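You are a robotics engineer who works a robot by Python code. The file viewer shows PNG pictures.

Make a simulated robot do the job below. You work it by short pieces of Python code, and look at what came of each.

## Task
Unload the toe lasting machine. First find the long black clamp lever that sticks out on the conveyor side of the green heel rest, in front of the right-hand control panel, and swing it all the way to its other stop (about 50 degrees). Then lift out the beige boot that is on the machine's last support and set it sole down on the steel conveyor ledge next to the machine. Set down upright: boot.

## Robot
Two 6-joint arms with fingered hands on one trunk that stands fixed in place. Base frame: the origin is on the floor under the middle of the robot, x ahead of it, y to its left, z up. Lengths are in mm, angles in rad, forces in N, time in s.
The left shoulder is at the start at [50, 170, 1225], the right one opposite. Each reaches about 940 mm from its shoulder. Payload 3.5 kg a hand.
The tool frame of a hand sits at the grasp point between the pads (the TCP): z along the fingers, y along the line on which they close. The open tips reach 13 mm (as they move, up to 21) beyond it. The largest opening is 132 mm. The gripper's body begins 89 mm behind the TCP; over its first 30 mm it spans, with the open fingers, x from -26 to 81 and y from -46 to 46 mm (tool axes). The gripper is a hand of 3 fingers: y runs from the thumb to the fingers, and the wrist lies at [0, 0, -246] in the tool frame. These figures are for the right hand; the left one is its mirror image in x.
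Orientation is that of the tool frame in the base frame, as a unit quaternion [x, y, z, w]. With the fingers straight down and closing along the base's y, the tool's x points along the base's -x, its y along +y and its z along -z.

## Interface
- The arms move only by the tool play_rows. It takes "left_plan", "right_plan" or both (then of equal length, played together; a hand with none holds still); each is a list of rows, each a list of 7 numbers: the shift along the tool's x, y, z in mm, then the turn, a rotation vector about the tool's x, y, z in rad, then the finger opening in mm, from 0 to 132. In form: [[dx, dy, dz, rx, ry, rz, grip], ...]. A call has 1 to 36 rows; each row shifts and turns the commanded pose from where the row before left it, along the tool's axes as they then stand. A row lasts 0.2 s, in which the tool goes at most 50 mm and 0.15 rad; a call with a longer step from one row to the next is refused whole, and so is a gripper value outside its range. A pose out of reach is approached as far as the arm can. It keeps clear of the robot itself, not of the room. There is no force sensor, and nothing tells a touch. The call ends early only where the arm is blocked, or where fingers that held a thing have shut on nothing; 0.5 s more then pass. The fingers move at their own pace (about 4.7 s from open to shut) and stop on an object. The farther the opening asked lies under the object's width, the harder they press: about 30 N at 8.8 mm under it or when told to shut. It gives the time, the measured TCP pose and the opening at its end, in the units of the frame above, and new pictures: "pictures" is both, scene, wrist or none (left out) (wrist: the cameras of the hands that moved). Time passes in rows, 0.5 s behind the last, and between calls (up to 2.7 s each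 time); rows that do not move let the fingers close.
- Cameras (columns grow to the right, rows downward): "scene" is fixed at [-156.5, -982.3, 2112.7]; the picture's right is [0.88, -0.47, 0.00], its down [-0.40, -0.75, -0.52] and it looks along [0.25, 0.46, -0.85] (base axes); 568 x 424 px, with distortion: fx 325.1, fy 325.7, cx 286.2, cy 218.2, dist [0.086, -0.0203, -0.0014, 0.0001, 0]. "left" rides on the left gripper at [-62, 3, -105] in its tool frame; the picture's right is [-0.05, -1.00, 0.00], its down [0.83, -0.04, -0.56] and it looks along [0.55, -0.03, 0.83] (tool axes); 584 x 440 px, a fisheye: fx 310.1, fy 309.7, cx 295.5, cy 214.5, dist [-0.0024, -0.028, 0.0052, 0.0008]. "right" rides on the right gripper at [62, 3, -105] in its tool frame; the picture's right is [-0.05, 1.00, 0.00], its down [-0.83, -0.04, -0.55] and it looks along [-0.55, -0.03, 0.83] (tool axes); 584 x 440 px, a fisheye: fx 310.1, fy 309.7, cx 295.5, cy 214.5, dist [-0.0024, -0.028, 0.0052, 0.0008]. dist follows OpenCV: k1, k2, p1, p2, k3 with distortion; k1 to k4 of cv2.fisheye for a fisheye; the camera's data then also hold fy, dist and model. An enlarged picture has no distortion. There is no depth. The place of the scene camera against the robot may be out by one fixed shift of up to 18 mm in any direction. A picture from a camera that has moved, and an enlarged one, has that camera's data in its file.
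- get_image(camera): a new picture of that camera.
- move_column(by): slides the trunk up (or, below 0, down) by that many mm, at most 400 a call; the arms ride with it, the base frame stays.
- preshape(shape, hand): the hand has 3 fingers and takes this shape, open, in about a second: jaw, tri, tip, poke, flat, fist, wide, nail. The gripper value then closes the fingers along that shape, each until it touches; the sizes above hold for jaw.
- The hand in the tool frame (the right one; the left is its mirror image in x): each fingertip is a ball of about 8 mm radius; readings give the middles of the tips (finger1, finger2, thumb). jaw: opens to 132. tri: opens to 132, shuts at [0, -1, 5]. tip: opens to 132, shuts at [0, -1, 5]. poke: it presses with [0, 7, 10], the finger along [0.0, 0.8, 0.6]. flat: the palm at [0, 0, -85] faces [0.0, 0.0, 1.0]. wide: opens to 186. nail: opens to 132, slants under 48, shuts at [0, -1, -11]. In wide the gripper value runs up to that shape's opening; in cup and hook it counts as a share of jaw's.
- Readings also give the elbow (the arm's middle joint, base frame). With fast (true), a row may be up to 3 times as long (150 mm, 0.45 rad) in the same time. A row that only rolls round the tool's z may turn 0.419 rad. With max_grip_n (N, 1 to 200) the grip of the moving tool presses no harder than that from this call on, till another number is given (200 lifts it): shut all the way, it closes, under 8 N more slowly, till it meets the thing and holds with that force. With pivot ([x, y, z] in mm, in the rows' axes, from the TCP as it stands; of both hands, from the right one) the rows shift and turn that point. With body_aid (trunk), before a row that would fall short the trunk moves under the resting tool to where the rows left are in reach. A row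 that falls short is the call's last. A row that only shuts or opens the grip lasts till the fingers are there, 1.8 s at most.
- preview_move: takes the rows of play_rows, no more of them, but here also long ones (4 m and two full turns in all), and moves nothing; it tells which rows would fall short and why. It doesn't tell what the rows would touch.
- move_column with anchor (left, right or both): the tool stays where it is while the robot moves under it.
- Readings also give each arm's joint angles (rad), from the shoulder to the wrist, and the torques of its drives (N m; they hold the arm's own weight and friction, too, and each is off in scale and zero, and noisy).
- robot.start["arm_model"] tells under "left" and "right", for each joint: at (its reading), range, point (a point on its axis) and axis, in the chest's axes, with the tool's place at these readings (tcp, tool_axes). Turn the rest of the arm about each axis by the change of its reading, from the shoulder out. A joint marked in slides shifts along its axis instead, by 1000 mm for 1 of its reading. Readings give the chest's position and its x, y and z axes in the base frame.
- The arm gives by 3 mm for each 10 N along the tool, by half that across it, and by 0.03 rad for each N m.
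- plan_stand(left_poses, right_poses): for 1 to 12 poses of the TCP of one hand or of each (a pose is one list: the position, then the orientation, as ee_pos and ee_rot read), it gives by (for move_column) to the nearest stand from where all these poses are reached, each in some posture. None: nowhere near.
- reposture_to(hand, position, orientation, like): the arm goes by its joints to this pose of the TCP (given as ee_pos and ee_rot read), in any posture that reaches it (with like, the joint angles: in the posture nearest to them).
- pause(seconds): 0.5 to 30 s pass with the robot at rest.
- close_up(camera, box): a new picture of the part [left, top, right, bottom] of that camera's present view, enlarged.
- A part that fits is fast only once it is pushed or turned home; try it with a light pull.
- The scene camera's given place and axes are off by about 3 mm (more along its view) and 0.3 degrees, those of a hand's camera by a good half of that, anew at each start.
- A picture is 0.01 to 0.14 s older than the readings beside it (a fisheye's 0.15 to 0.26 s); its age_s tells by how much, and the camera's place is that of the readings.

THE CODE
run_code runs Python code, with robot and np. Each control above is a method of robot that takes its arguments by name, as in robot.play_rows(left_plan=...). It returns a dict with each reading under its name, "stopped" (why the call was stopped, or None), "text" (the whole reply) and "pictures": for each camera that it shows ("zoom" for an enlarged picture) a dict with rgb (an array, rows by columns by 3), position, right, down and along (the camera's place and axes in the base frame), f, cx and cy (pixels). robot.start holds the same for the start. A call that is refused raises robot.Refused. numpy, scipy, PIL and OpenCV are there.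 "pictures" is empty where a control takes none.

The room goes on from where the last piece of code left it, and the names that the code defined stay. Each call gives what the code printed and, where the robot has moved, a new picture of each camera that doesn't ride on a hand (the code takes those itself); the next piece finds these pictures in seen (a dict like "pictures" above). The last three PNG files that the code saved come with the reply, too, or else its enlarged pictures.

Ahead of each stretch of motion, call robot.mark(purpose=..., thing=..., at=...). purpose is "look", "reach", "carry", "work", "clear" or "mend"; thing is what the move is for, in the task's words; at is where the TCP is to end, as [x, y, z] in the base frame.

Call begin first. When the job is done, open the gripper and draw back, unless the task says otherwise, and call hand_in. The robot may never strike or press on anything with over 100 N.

Request:
begin()

```text
The code runs in /workdir/runs/start0.
time: 0.0
left_ee_pos: [680.6, 171.2, 1223.4]
left_ee_rot: [0.001, 1.0, 0.0, 0.001]
left_opening: 131.7
left_shape: jaw
left_fingertips: [[-12.4, 74.6, 5.3], [12.0, 74.1, 5.2], [0.9, -74.6, 4.0]]
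left_joint angles: [-0.019, 1.937, 0.0, 0.258, -0.009, -1.939, 1.587]
left_joint torques: [-0.6, 12.91, -0.47, 10.08, 0.06, -0.07, -0.07]
left_elbow: [592.5, 159.3, 1434.8]
right_ee_pos: [560.2, -168.7, 1221.3]
right_ee_rot: [0.0, 1.0, -0.001, 0.002]
right_opening: 132.0
right_shape: jaw
right_fingertips: [[12.1, 74.0, 5.2], [-12.2, 73.8, 4.9], [-0.9, -75.5, 4.4]]
right_joint angles: [0.024, 2.007, 0.0, 0.145, 0.01, -2.007, -1.59]
right_joint torques: [-0.22, 11.16, -0.81, 10.63, 0.22, -0.02, 0.02]
right_elbow: [472.0, -180.8, 1420.3]
trunk travel left (down, up): [-710.0, 0.0]
chest position: [-2.2, 12.6, 1226.7]
chest axes: [[1.0, 0.0014, 0.0019], [-0.0014, 1.0, -0.0098], [-0.002, 0.0098, 1.0]]
at 0 s; pictures: scene
```

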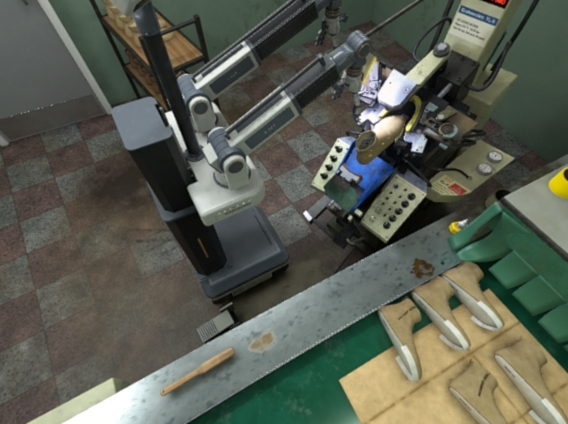

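```python
from PIL import Image
import json
print(robot.start.keys())
print(robot.start['arm_model'])
def save(p,name,scale=1):
    im=Image.fromarray(np.asarray(p['rgb']).astype('uint8'))
    if scale!=1: im=im.resize((int(im.width*scale),int(im.height*scale)),Image.LANCZOS)
    im.save(name)
z=robot.close_up(camera='scene',box=[290,90,470,270]); Z1=z['pictures']['zoom']; print(z['text']); save(Z1,'z1.png')
l=robot.get_image(camera='left'); L0=l['pictures']['left']; save(L0,'l0.png',1.6)
r=robot.get_image(camera='right'); R0=r['pictures']['right']; save(R0,'r0.png',1.6)
print({k:v for k,v in Z1.items() if k!='rgb'}, Z1['rgb'].shape)
print({k:v for k,v in R0.items() if k!='rgb'})
```

```text
dict_keys(['stopped', 'text', 'time', 'left_ee_pos', 'left_ee_rot', 'left_opening', 'left_shape', 'left_fingertips', 'left_joint angles', 'left_joint torques', 'left_elbow', 'right_ee_pos', 'right_ee_rot', 'right_opening', 'right_shape', 'right_fingertips', 'right_joint angles', 'right_joint torques', 'right_elbow', 'trunk travel left (down, up)', 'chest position', 'chest axes', 'pictures', 'arm_model'])
{'left': {'at': [-0.02007, 1.93801, 0.0, 0.25883, -0.00925, -1.93871, 1.58633], 'range': [[-1.8675, 1.8675], [0.66323, 2.40855], [0.0, 0.0], [0.0, 0.27925], [-2.86234, 2.86234], [-2.00713, 2.00713], [-3.00197, 3.00197]], 'point': [[52.1, 159.3, -129.6], [52.4, 158.0, 0.4], [332.5, 151.3, 107.5], [592.9, 145.2, 207.1], [592.9, 145.2, 207.1], [686.2, 142.9, 242.8], [686.1, 144.1, 177.8]], 'axis': [[0.0019, -0.0098, 1.0], [-0.02, -0.9998, -0.0098], [0.0, 0.0, 0.0], [0.9338, -0.0222, 0.3571], [-0.9338, 0.0222, -0.3571], [-0.0167, -0.9997, -0.0184], [0.0024, -0.0184, 0.9998]], 'slides': [False, False, False, True, False, False, False], 'tcp': [685.6, 147.5, -3.5], 'tool_axes': [[-1.0, 0.0011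, 0.0025], [0.0012, 0.9998, 0.0184], [-0.0024, 0.0184, -0.9998]]}, 'right': {'at': [0.02443, 2.00765, 0.0, 0.14521, 0.00977, -2.00643, -1.58947], 'range': [[-1.8675, 1.8675], [0.66323, 2.40855], [0.0, 0.0], [0.0, 0.27925], [-2.86234, 2.86234], [-2.00713, 2.00713], [-3.00197, 3.00197]], 'point': [[52.1, -180.7, -133.0], [52.4, -182.0, -3.0], [324.4, -189.9, 123.4], [474.1, -194.2, 192.9], [474.1, -194.2, 192.9], [564.8, -196.9, 235.0], [564.8, -195.6, 170.0]], 'axis': [[-0.0019, 0.0098, -1.0], [-0.0245, -0.9997, -0.0098], [0.0, 0.0, 0.0], [0.9067, -0.0263, 0.421], [0.9067, -0.0263, 0.421], [-0.0203, -0.9996, -0.0187], [-0.0006, 0.0187, -0.9998]], 'slides': [False, False, False, True, False, False, False], 'tcp': [564.7, -192.3, -11.3], 'tool_axes': [[-1.0, 0.0016, 0.0007], [0.0016, 0.9998, 0.0187], [-0.0006, 0.0187, -0.9998]]}}
2.37 times; it has an f, cx and cy of its own
{'position': array([-156.5, -982.3, 2112.7]), 'right': array([ 0.8814, -0.4723,  0.    ]), 'down': array([-0.4033, -0.7526, -0.5205]), 'along': array([ 0.2458,  0.4588, -0.8538]), 'f': 770.3, 'cx': 67.1, 'cy': 298.8, 'age_s': 0.094} (421, 568, 3)
{'position': array([ 499.1, -164.7, 1327.5]), 'right': array([5.080e-02, 9.987e-01, 1.000e-04]), 'down': array([ 0.8291, -0.0422,  0.5575]), 'along': array([ 0.5568, -0.0282, -0.8302]), 'f': 310.1, 'cx': 295.5, 'cy': 214.5, 'fy': 309.7, 'dist': array([-0.0024, -0.028 ,  0.0052,  0.0008]), 'model': 'fisheye', 'age_s': 0.177}
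at 0 s; pictures: z1.png, l0.png, r0.png
```

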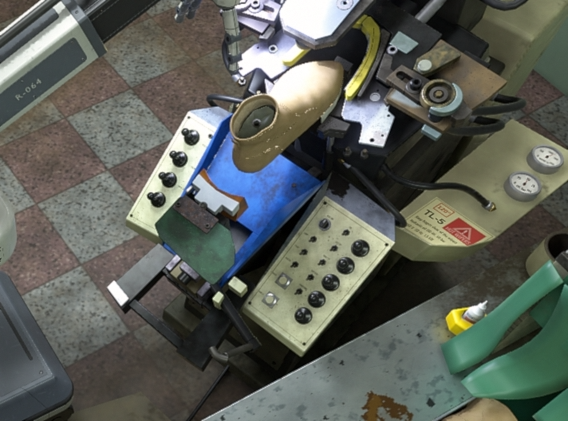

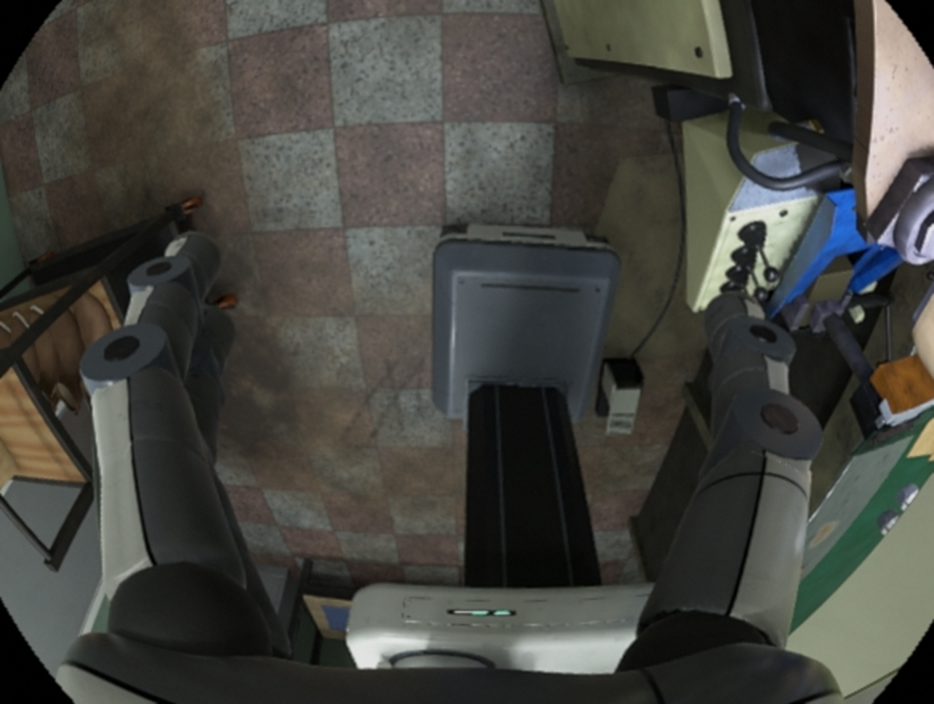

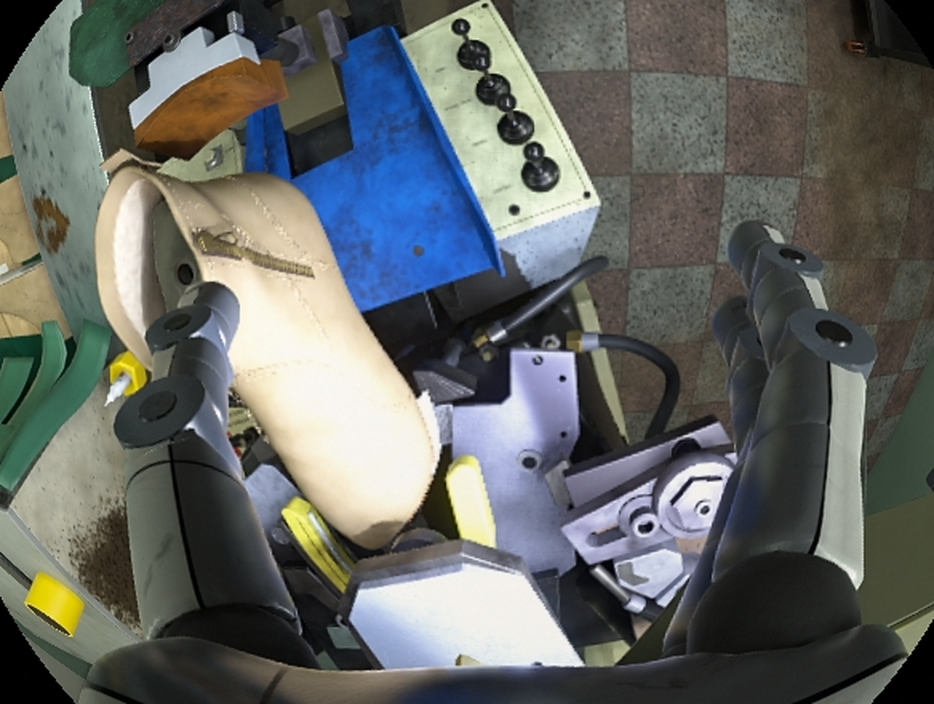

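```python
z=robot.close_up(camera='scene',box=[310,180,390,260]); Z2=z['pictures']['zoom']; print(z['text']); save(Z2,'z2.png',2)
z=robot.close_up(camera='scene',box=[340,95,430,175]); Z3=z['pictures']['zoom']; print(z['text']); save(Z3,'z3.png',2)
S0=robot.get_image(camera='scene')['pictures']['scene']; save(S0,'s0.png',2.4)
print({k:v for k,v in S0.items() if k!='rgb'})
print({k:v for k,v in L0.items() if k!='rgb'})
```

```text
5.28 times; it has an f, cx and cy of its own
5.34 times; it has an f, cx and cy of its own
{'position': array([-156.5, -982.3, 2112.7]), 'right': array([ 0.8814, -0.4723,  0.    ]), 'down': array([-0.4033, -0.7526, -0.5205]), 'along': array([ 0.2458,  0.4588, -0.8538]), 'f': 325.1, 'cx': 286.2, 'cy': 218.2, 'fy': 325.7, 'dist': array([ 0.086 , -0.0203, -0.0014,  0.0001,  0.    ]), 'model': 'radial', 'age_s': 0.094}
{'position': array([ 742.5,  174.9, 1329.1]), 'right': array([ 5.210e-02, -9.986e-01,  1.000e-04]), 'down': array([-0.8307, -0.0433,  0.555 ]), 'along': array([-0.5543, -0.0289, -0.8318]), 'f': 310.1, 'cx': 295.5, 'cy': 214.5, 'fy': 309.7, 'dist': array([-0.0024, -0.028 ,  0.0052,  0.0008]), 'model': 'fisheye', 'age_s': 0.212}
at 0 s; pictures: z2.png, z3.png, s0.png
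```

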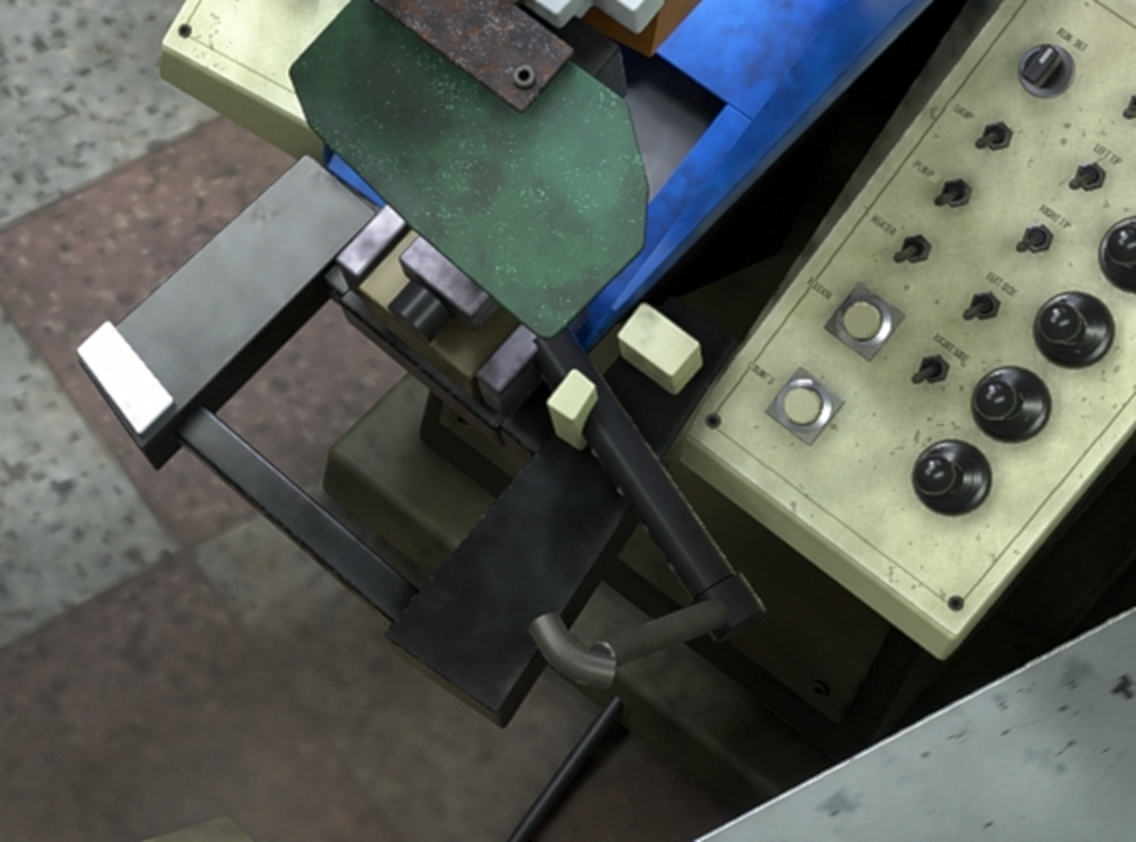

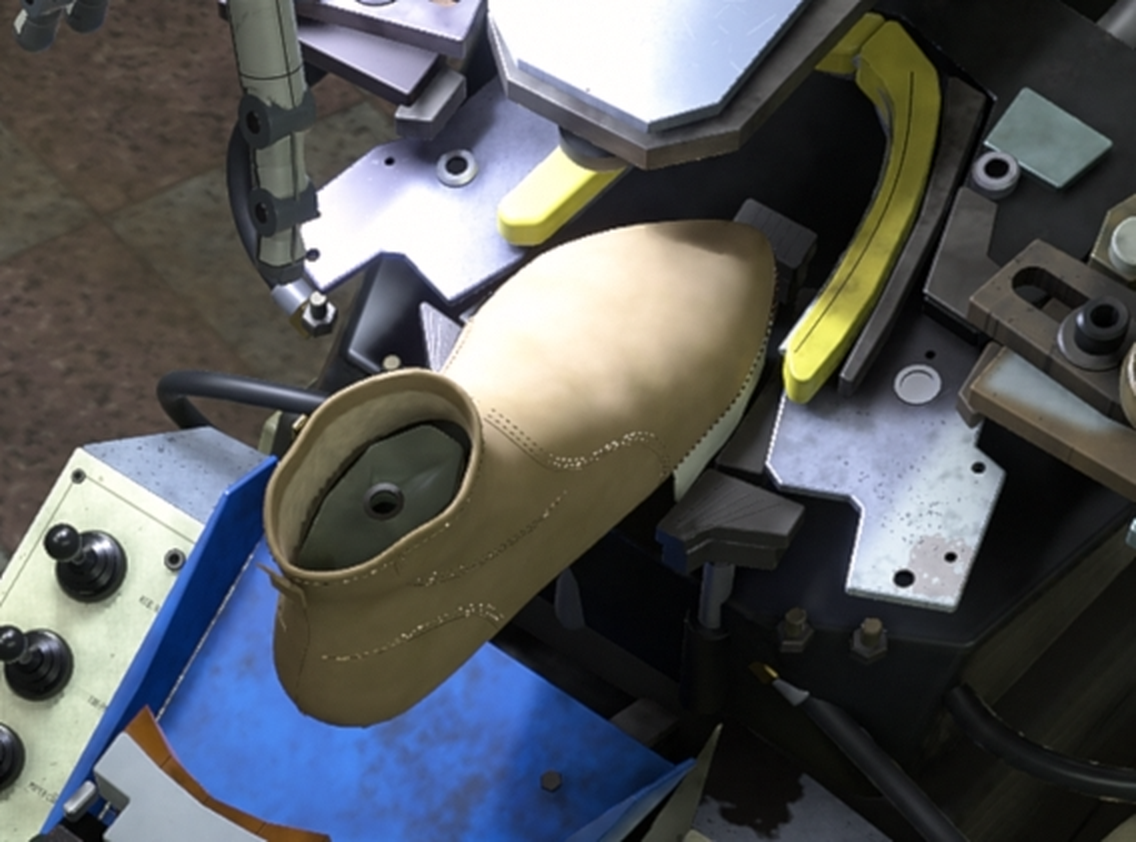

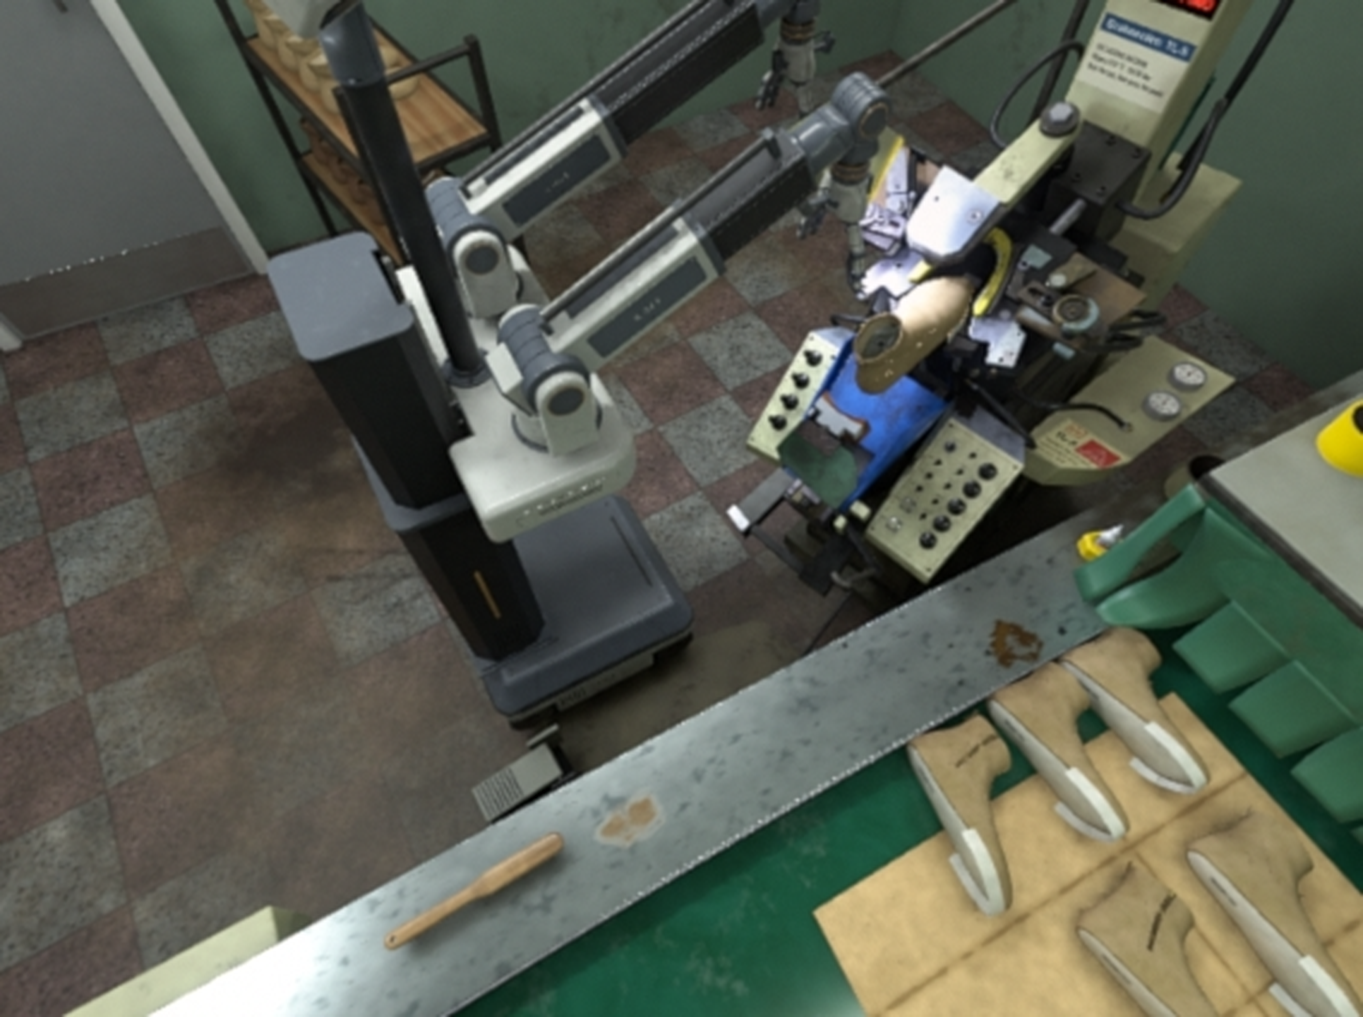

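```python
import cv2
from scipy.spatial.transform import Rotation as Rot
def ray(p,u,v):
    f=p['f']; fy=p.get('fy',f)
    K=np.array([[f,0,p['cx']],[0,fy,p['cy']],[0,0,1.]])
    pt=np.array([[[u,v]]],float)
    m=p.get('model')
    if m=='fisheye': xy=cv2.fisheye.undistortPoints(pt,K,np.array(p['dist'],float).reshape(4,1))[0,0]
    elif m=='radial': xy=cv2.undistortPoints(pt,K,np.array(p['dist'],float))[0,0]
    else: xy=np.array([(u-p['cx'])/f,(v-p['cy'])/fy])
    d=xy[0]*np.array(p['right'])+xy[1]*np.array(p['down'])+np.array(p['along'])
    return np.array(p['position'],float), d/np.linalg.norm(d)
def proj(p,X):
    X=np.atleast_2d(np.array(X,float))
    R=np.array([p['right'],p['down'],p['along']]); c=(X-np.array(p['position']))@R.T
    f=p['f']; fy=p.get('fy',f); m=p.get('model')
    if m=='fisheye':
        r=np.hypot(c[:,0],c[:,1]); th=np.arctan2(r,c[:,2]); k=p['dist']
        td=th*(1+k[0]*th**2+k[1]*th**4+k[2]*th**6+k[3]*th**8)
        x=td*c[:,0]/np.maximum(r,1e-9); y=td*c[:,1]/np.maximum(r,1e-9)
    else:
        x=c[:,0]/c[:,2]; y=c[:,1]/c[:,2]
        if m=='radial':
            k1,k2,p1,p2,k3=p['dist']; r2=x*x+y*y; s=1+k1*r2+k2*r2**2+k3*r2**3
            x,y=x*s+2*p1*x*y+p2*(r2+2*x*x), y*s+p1*(r2+2*y*y)+2*p2*x*y
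    return np.stack([f*x+p['cx'],fy*y+p['cy']],1)
def tri(*obs):
    A=np.zeros((3,3)); b=np.zeros(3); rs=[]
    for p,u,v in obs:
        o,d=ray(p,u,v); M=np.eye(3)-np.outer(d,d); A+=M; b+=M@o; rs.append((o,M))
    X=np.linalg.solve(A,b)
    return X.round(1),[round(float(np.linalg.norm(M@(X-o))),1) for o,M in rs]
def atz(p,u,v,z):
    o,d=ray(p,u,v); return (o+d*(z-o[2])/d[2]).round(1)
def zoom(cam,box,name,scale=2):
    z=robot.close_up(camera=cam,box=box); p=z['pictures']['zoom']; save(p,name,scale); return p
ZL1=zoom('left',[470,150,584,260],'a.png')
ZR1=zoom('right',[30,0,230,150],'b.png')
ZR2=zoom('right',[30,80,330,370],'c.png')
print({k:v for k,v in ZL1.items() if k!='rgb'},ZL1['rgb'].shape)
```

```text
{'position': array([ 742.5,  174.9, 1329.1]), 'right': array([ 5.210e-02, -9.986e-01,  1.000e-04]), 'down': array([-0.8307, -0.0433,  0.555 ]), 'along': array([-0.5543, -0.0289, -0.8318]), 'f': 724.2, 'cx': -459.0, 'cy': 327.6, 'age_s': 0.212} (584, 584, 3)
at 0 s; pictures: a.png, b.png, c.png
```

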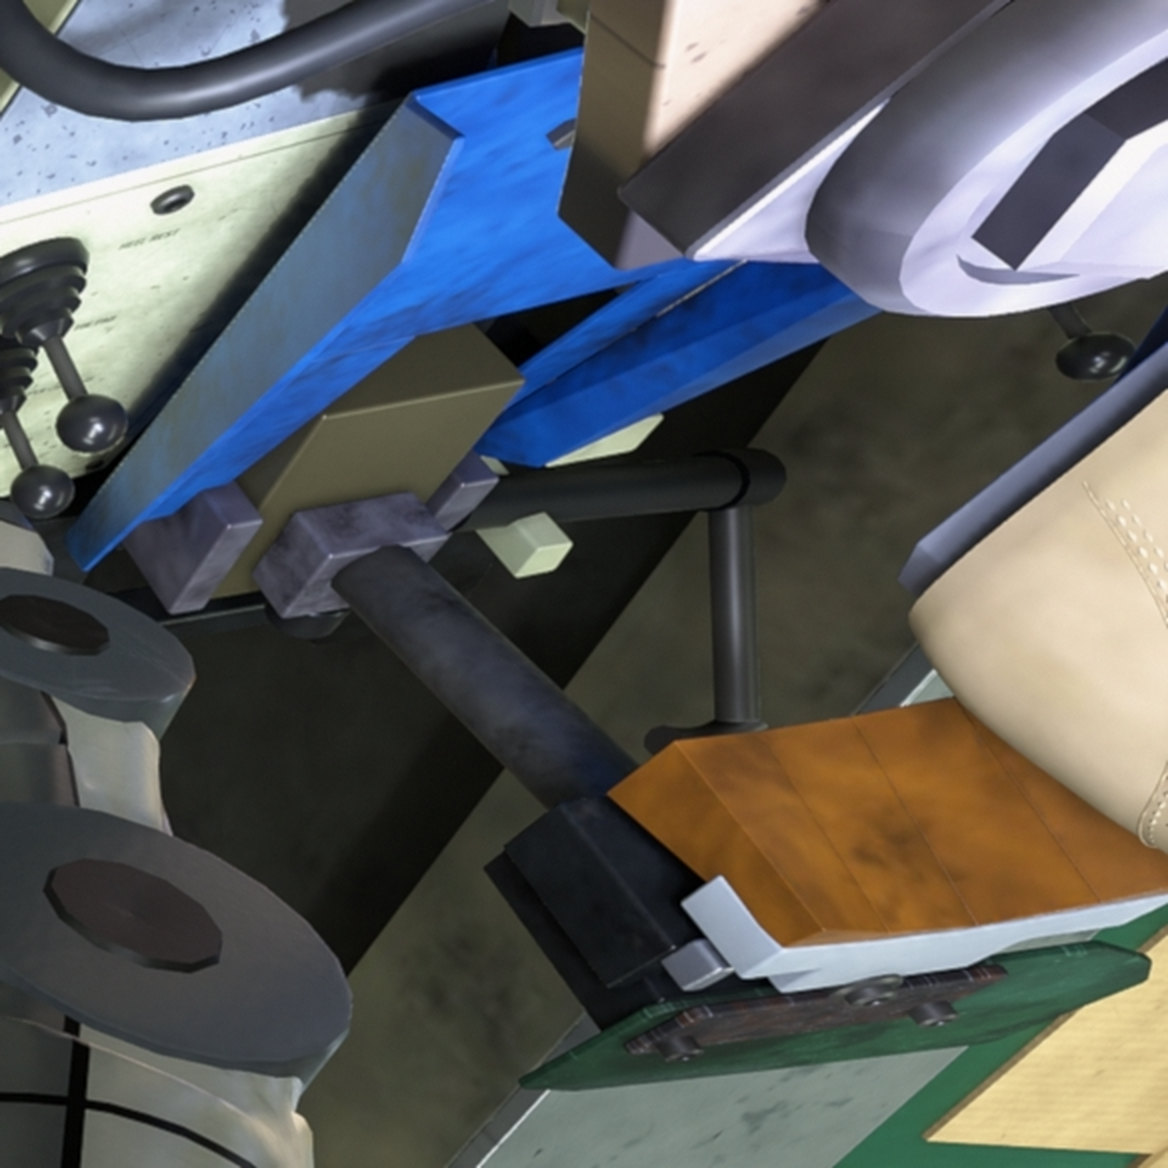

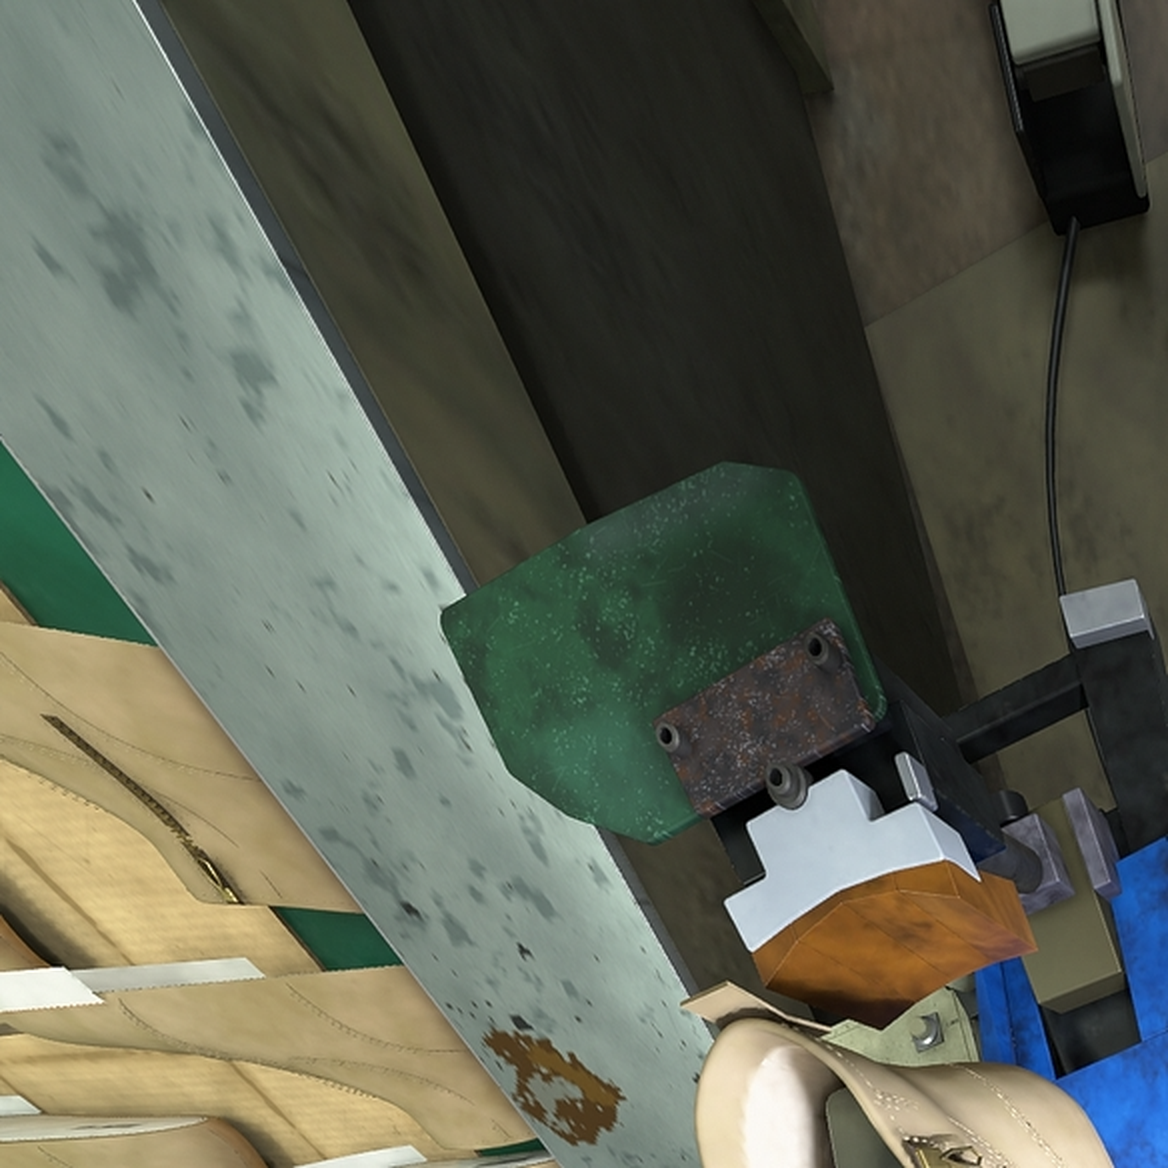

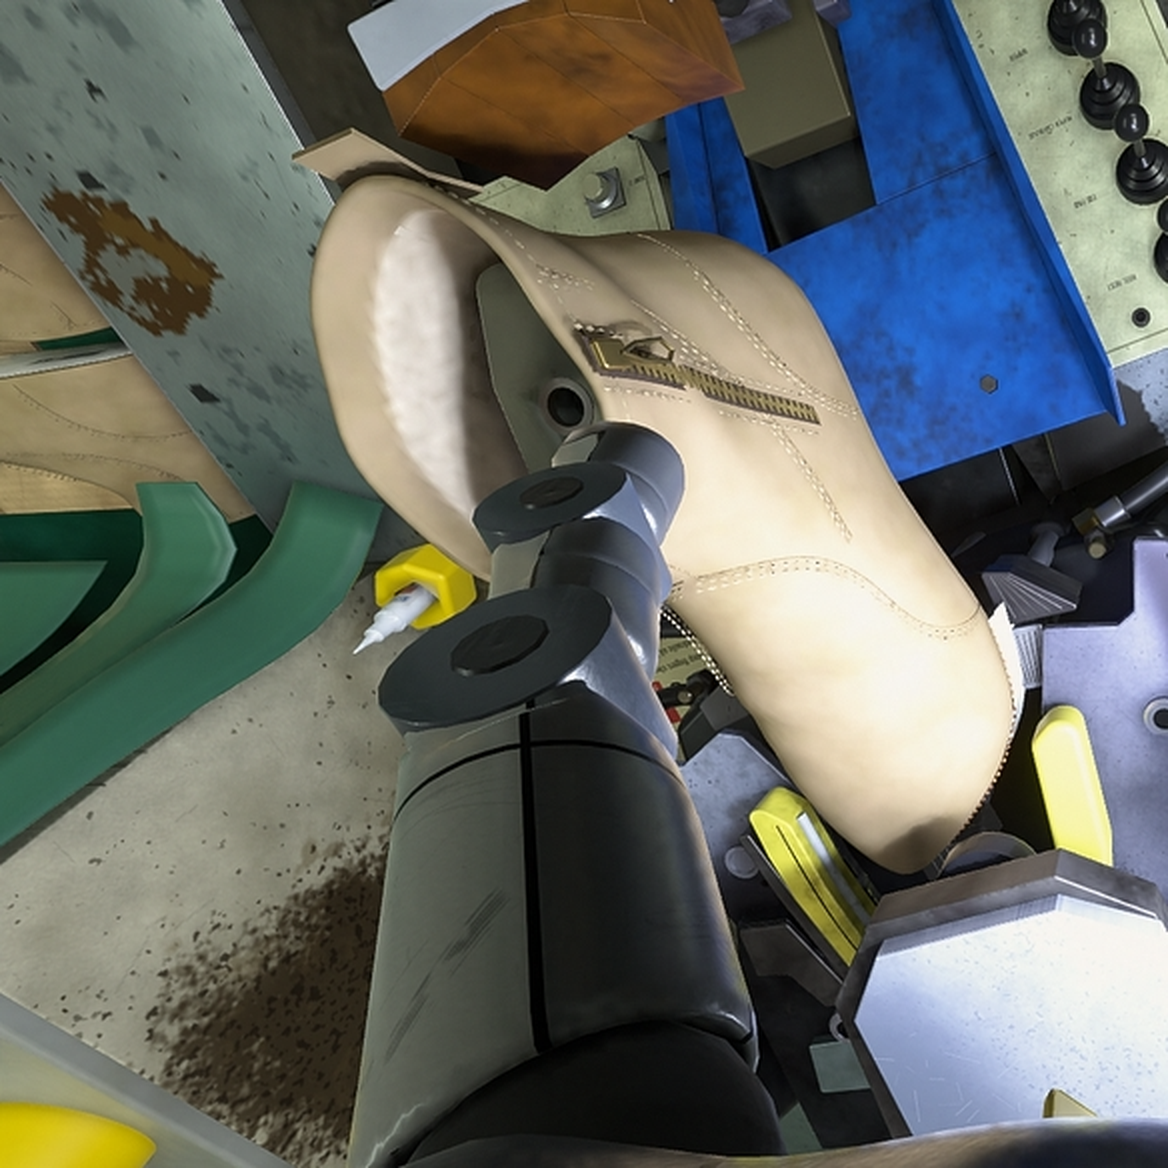

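```python
def enh(p,name,scale=2,g=0.6):
    a=(np.asarray(p['rgb']).astype(float)/255)**g*255
    im=Image.fromarray(a.clip(0,255).astype('uint8')); im=im.resize((int(im.width*scale),int(im.height*scale)),Image.LANCZOS); im.save(name)
ZL2=zoom('left',[505,170,565,235],'a.png'); enh(ZL2,'a.png')
Z4=zoom('scene',[335,200,380,255],'b.png'); enh(Z4,'b.png')
h=lambda p,u,v:(p,(u+.5)/2-.5,(v+.5)/2-.5)
print('end',tri(h(Z2,735,600),h(ZL1,757,478)))
print('blk',tri(h(Z2,572,392),h(ZL1,543,545)))
print('bolt',tri(h(Z2,524,75),h(ZR1,666,735)),tri(h(Z2,524,75),h(ZR1,666,735),h(ZL1,935,1018)))
print('thimble',tri(h(Z3,384,501),h(ZR2,566,405)))
print('bluebolt',tri(h(Z3,552,781),h(ZR2,989,383)))
```

```text
end (array([ 503.1, -532.7,  786.3]), [3.8, 3.8])
blk (array([ 484. , -424.6,  819.1]), [3.9, 3.9])
bolt (array([ 440.2, -387.3, 1035.4]), [1.3, 1.3]) (array([ 441.9, -387.8, 1033.5]), [2.8, 1.7, 3.2])
thimble (array([ 577. , -302.4, 1141.7]), [0.5, 0.5])
bluebolt (array([ 753. , -252.7,  807. ]), [35.2, 35.2])
at 0 s; pictures: a.png, b.png
```

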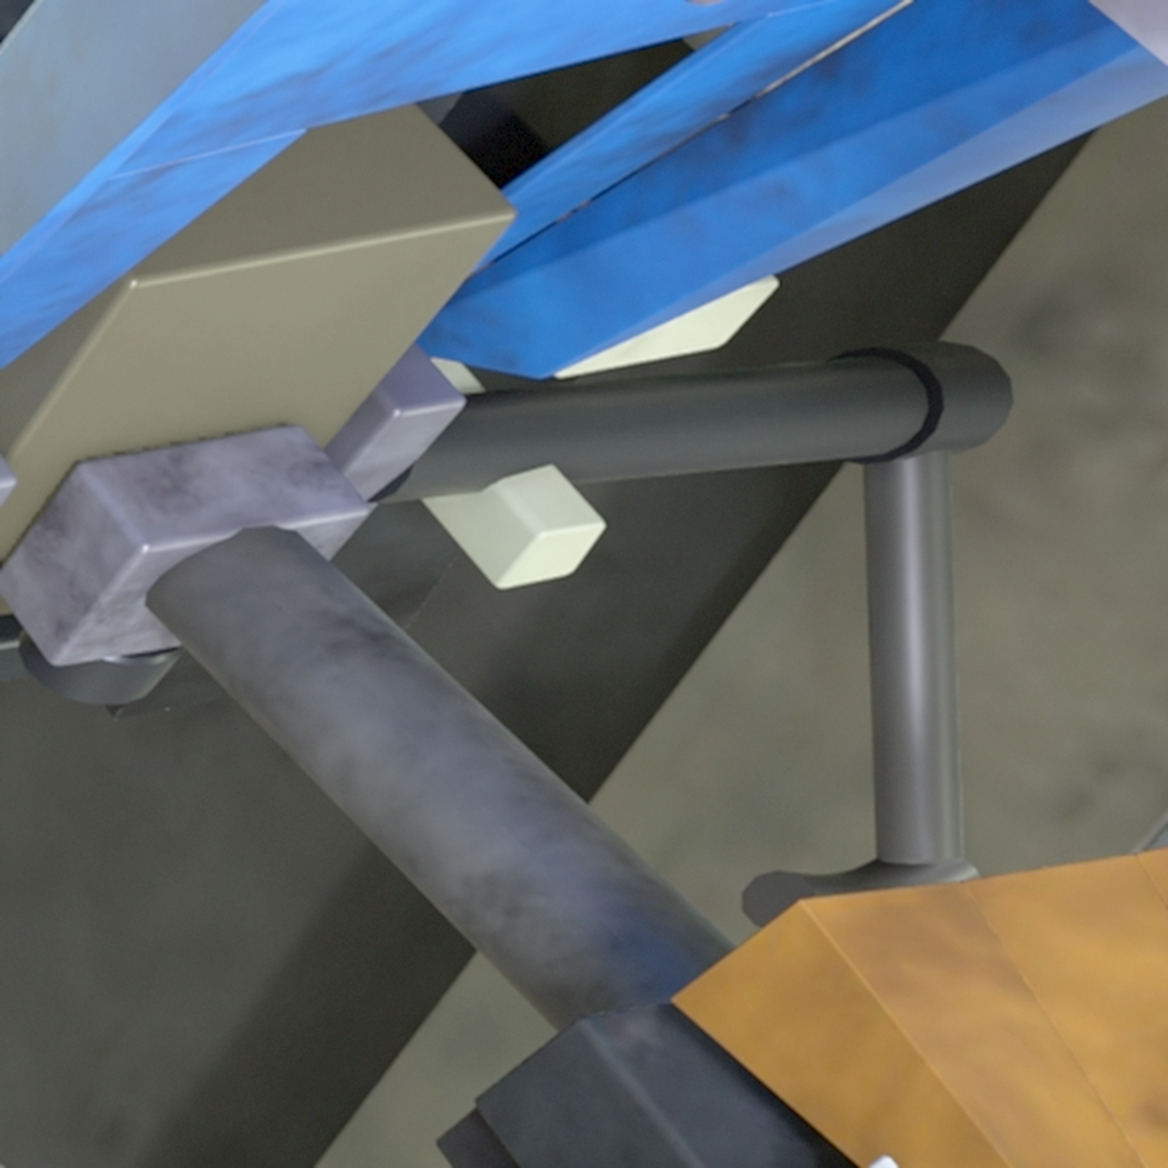

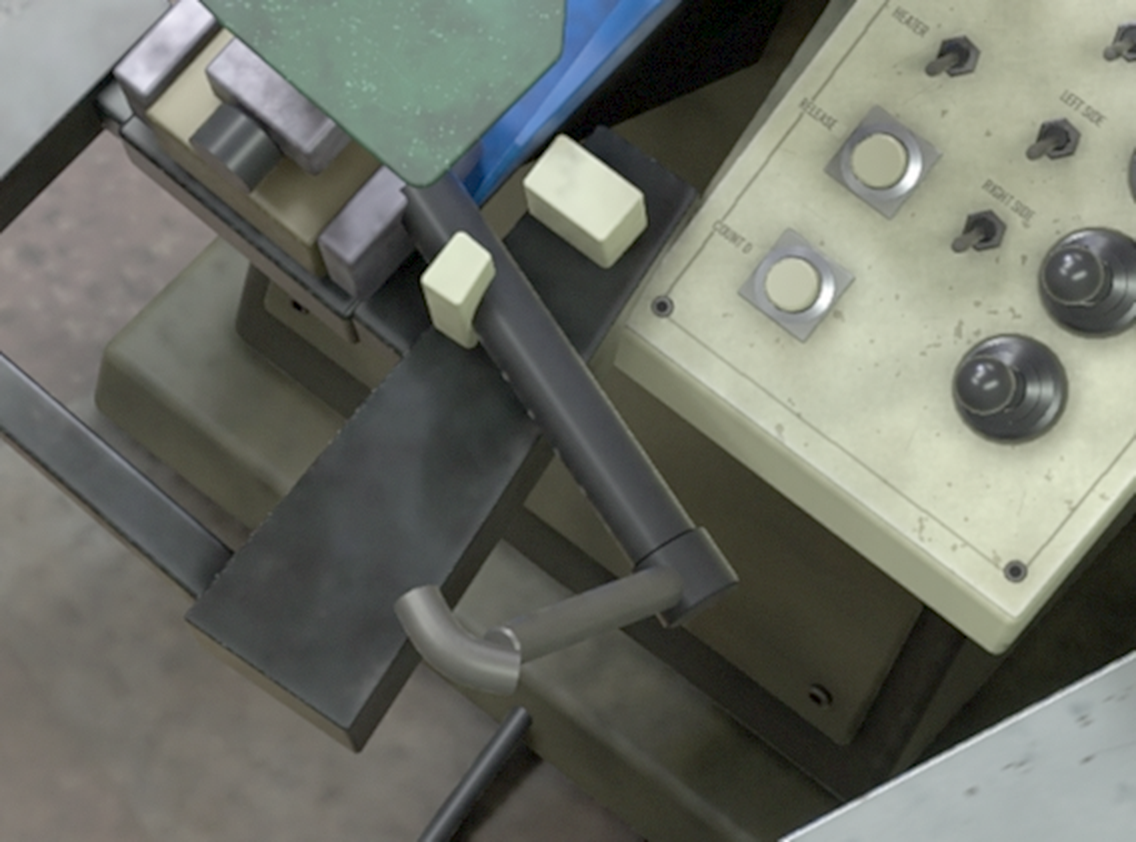

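```python
for a,b in [((462,231),(541,533)),((495,265),(605,524)),((459,306),(570,574)),((421,279),(500,588)),((388,167),(397,412)),((415,598),(770,897)),((512,645),(920,862)),((675,585),(908,455)),((690,578),(940,398))]:
    print(a,b,tri(h(Z4,*a),h(ZL2,*b)))
print('green corner', tri(h(Z2,290,72),h(ZR1,800,475)), tri(h(Z2,548,338),h(ZR1,441,612)))
print('white', tri(h(Z2,80,350),h(ZR1,1133,580)), tri(h(Z2,138,432),h(ZR1,1061,597)))
ZR3=zoom('right',[120,0,260,130],'a.png'); enh(ZR3,'a.png',g=.7)
Z5=zoom('scene',[345,160,440,255],'b.png'); enh(Z5,'b.png',g=.7)
ZR4=zoom('right',[230,0,400,190],'c.png'); enh(ZR4,'c.png',g=.8)
```

```text
(462, 231) (541, 533) (array([ 487. , -417.5,  825.8]), [2.0, 2.0])
(495, 265) (605, 524) (array([ 489.3, -431.5,  824.3]), [1.6, 1.6])
(459, 306) (570, 574) (array([ 474.4, -436.8,  819.7]), [2.2, 2.2])
(421, 279) (500, 588) (array([ 469.9, -423.6,  819.8]), [2.6, 2.6])
(388, 167) (397, 412) (array([ 497.5, -383.5,  808.1]), [11.6, 11.6])
(415, 598) (770, 897) (array([ 401.7, -518.3,  832.4]), [2.3, 2.3])
(512, 645) (920, 862) (array([ 415.3, -543.9,  834.3]), [0.6, 0.6])
(675, 585) (908, 455) (array([ 491.4, -533.9,  786.4]), [0.8, 0.8])
(690, 578) (940, 398) (array([ 501.5, -534. ,  782.6]), [3.8, 3.8])
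green corner (array([ 374.3, -325. , 1005.3]), [0.8, 0.8]) (array([ 397.1, -476.7, 1000.1]), [0.3, 0.3])
white (array([ 326.4, -262.2,  744.2]), [0.5, 0.5]) (array([ 329.8, -311.7,  739.3]), [0.8, 0.8])
at 0 s; pictures: a.png, b.png, c.png
```

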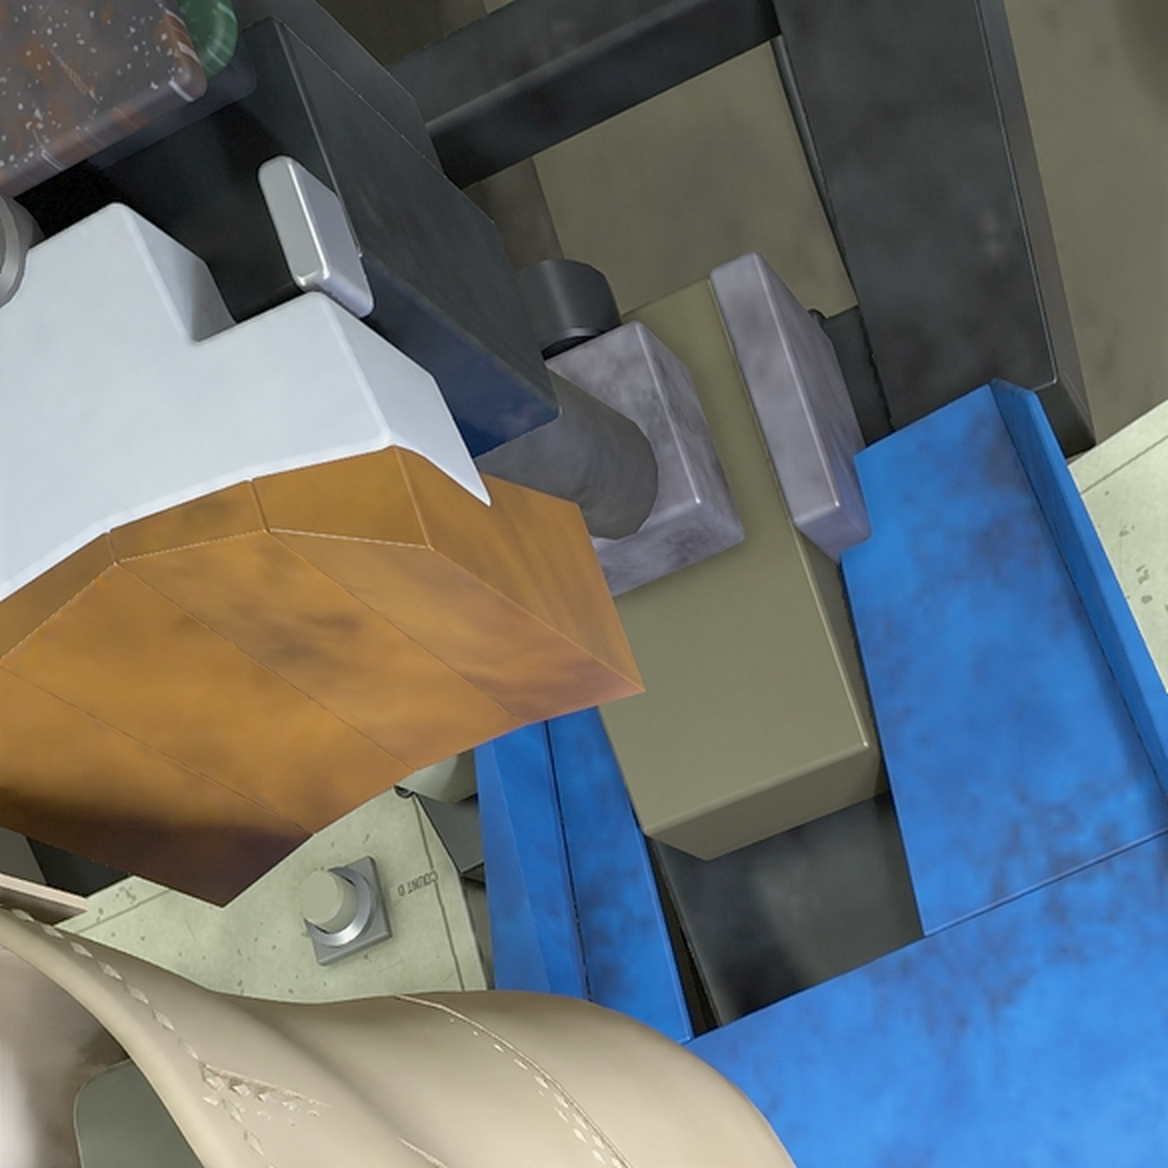

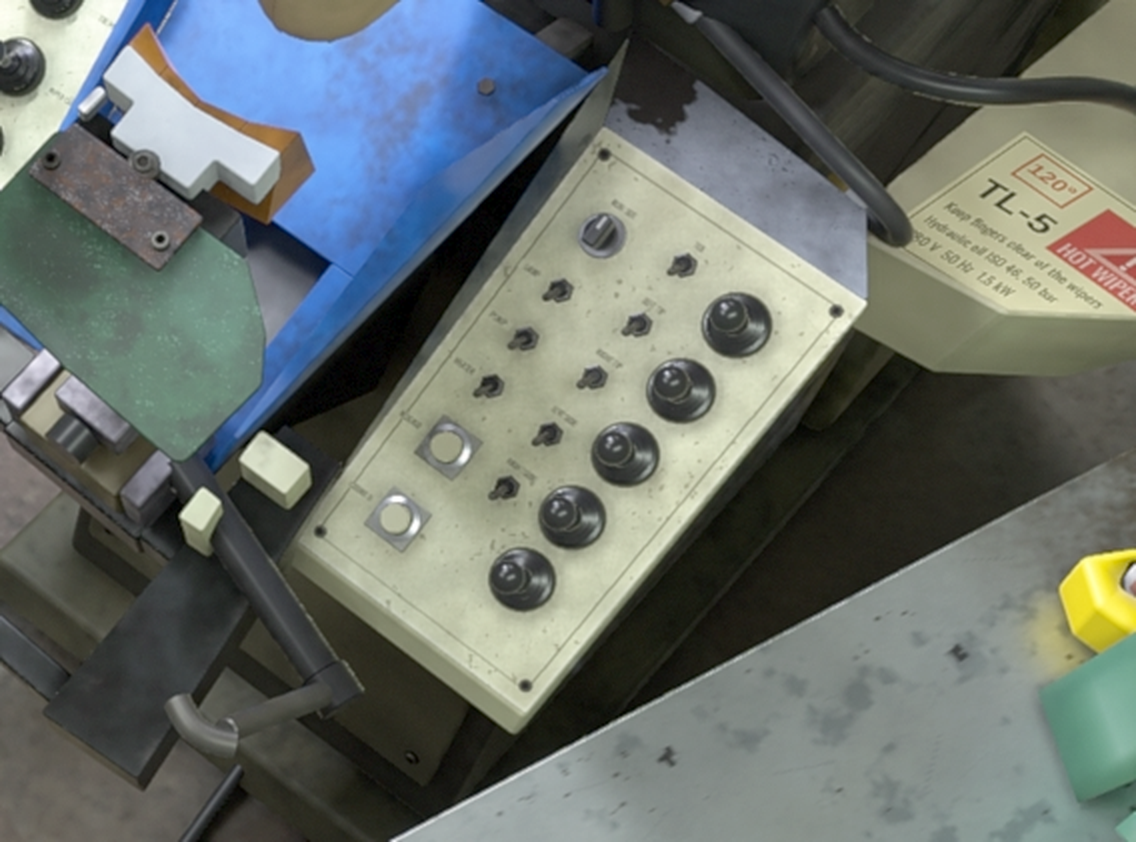

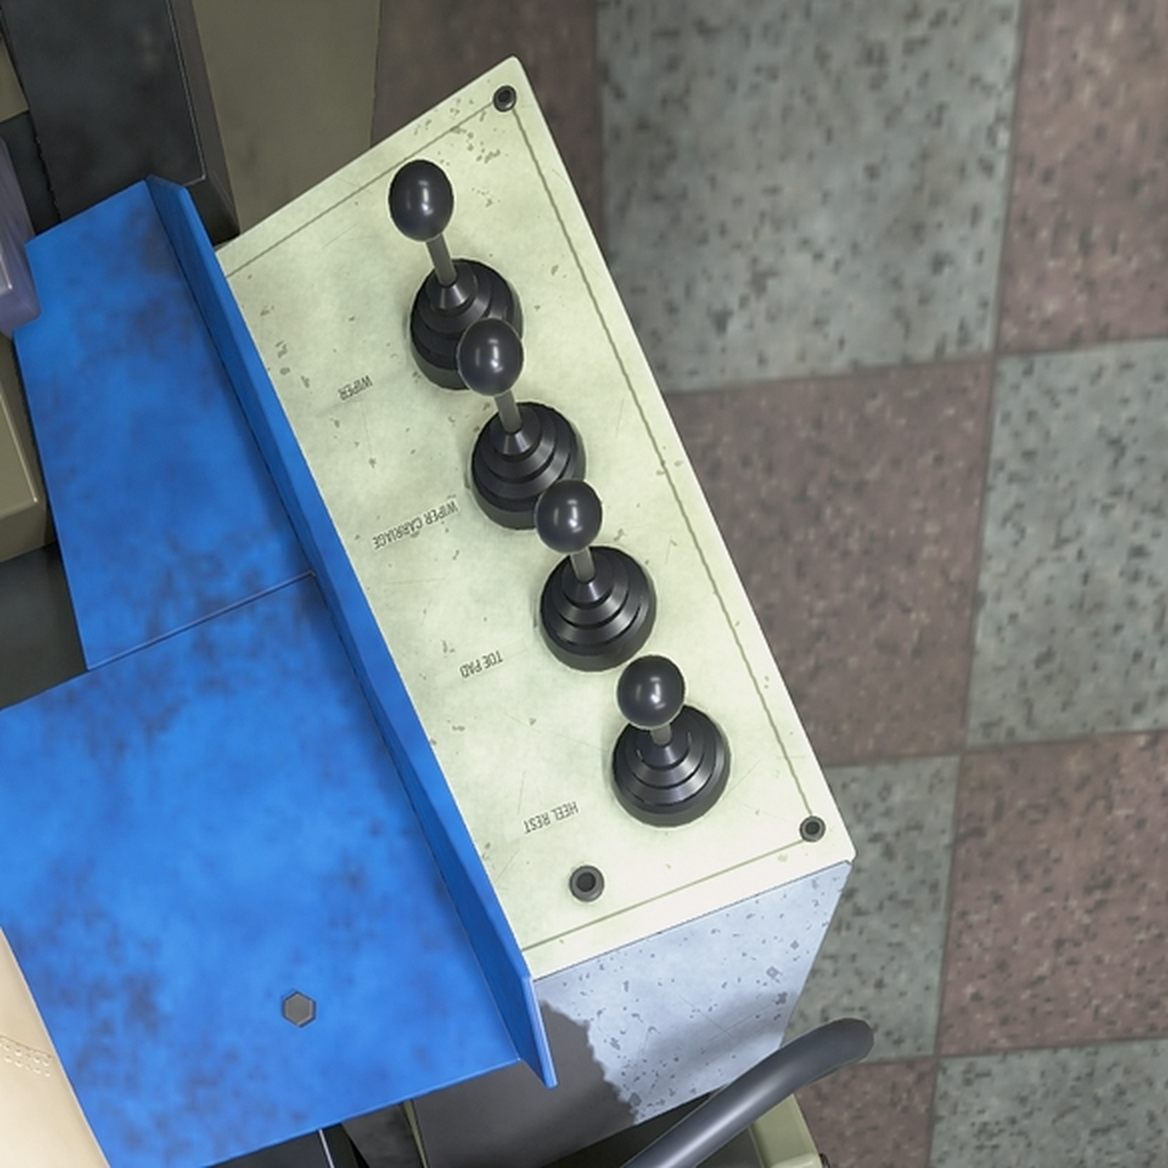

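```python
Z6=zoom('scene',[305,130,385,205],'a.png'); enh(Z6,'a.png',g=.8)
ZL3=zoom('left',[420,100,530,210],'b.png'); enh(ZL3,'b.png',g=.9)
Z7=zoom('scene',[305,15,385,125],'c.png'); enh(Z7,'c.png',g=.7)
print('count0',tri(h(Z4,790,285),h(ZR3,325,897)))
```

```text
count0 (array([ 573.4, -471.3,  805. ]), [0.3, 0.3])
at 0 s; pictures: a.png, b.png, c.png
```

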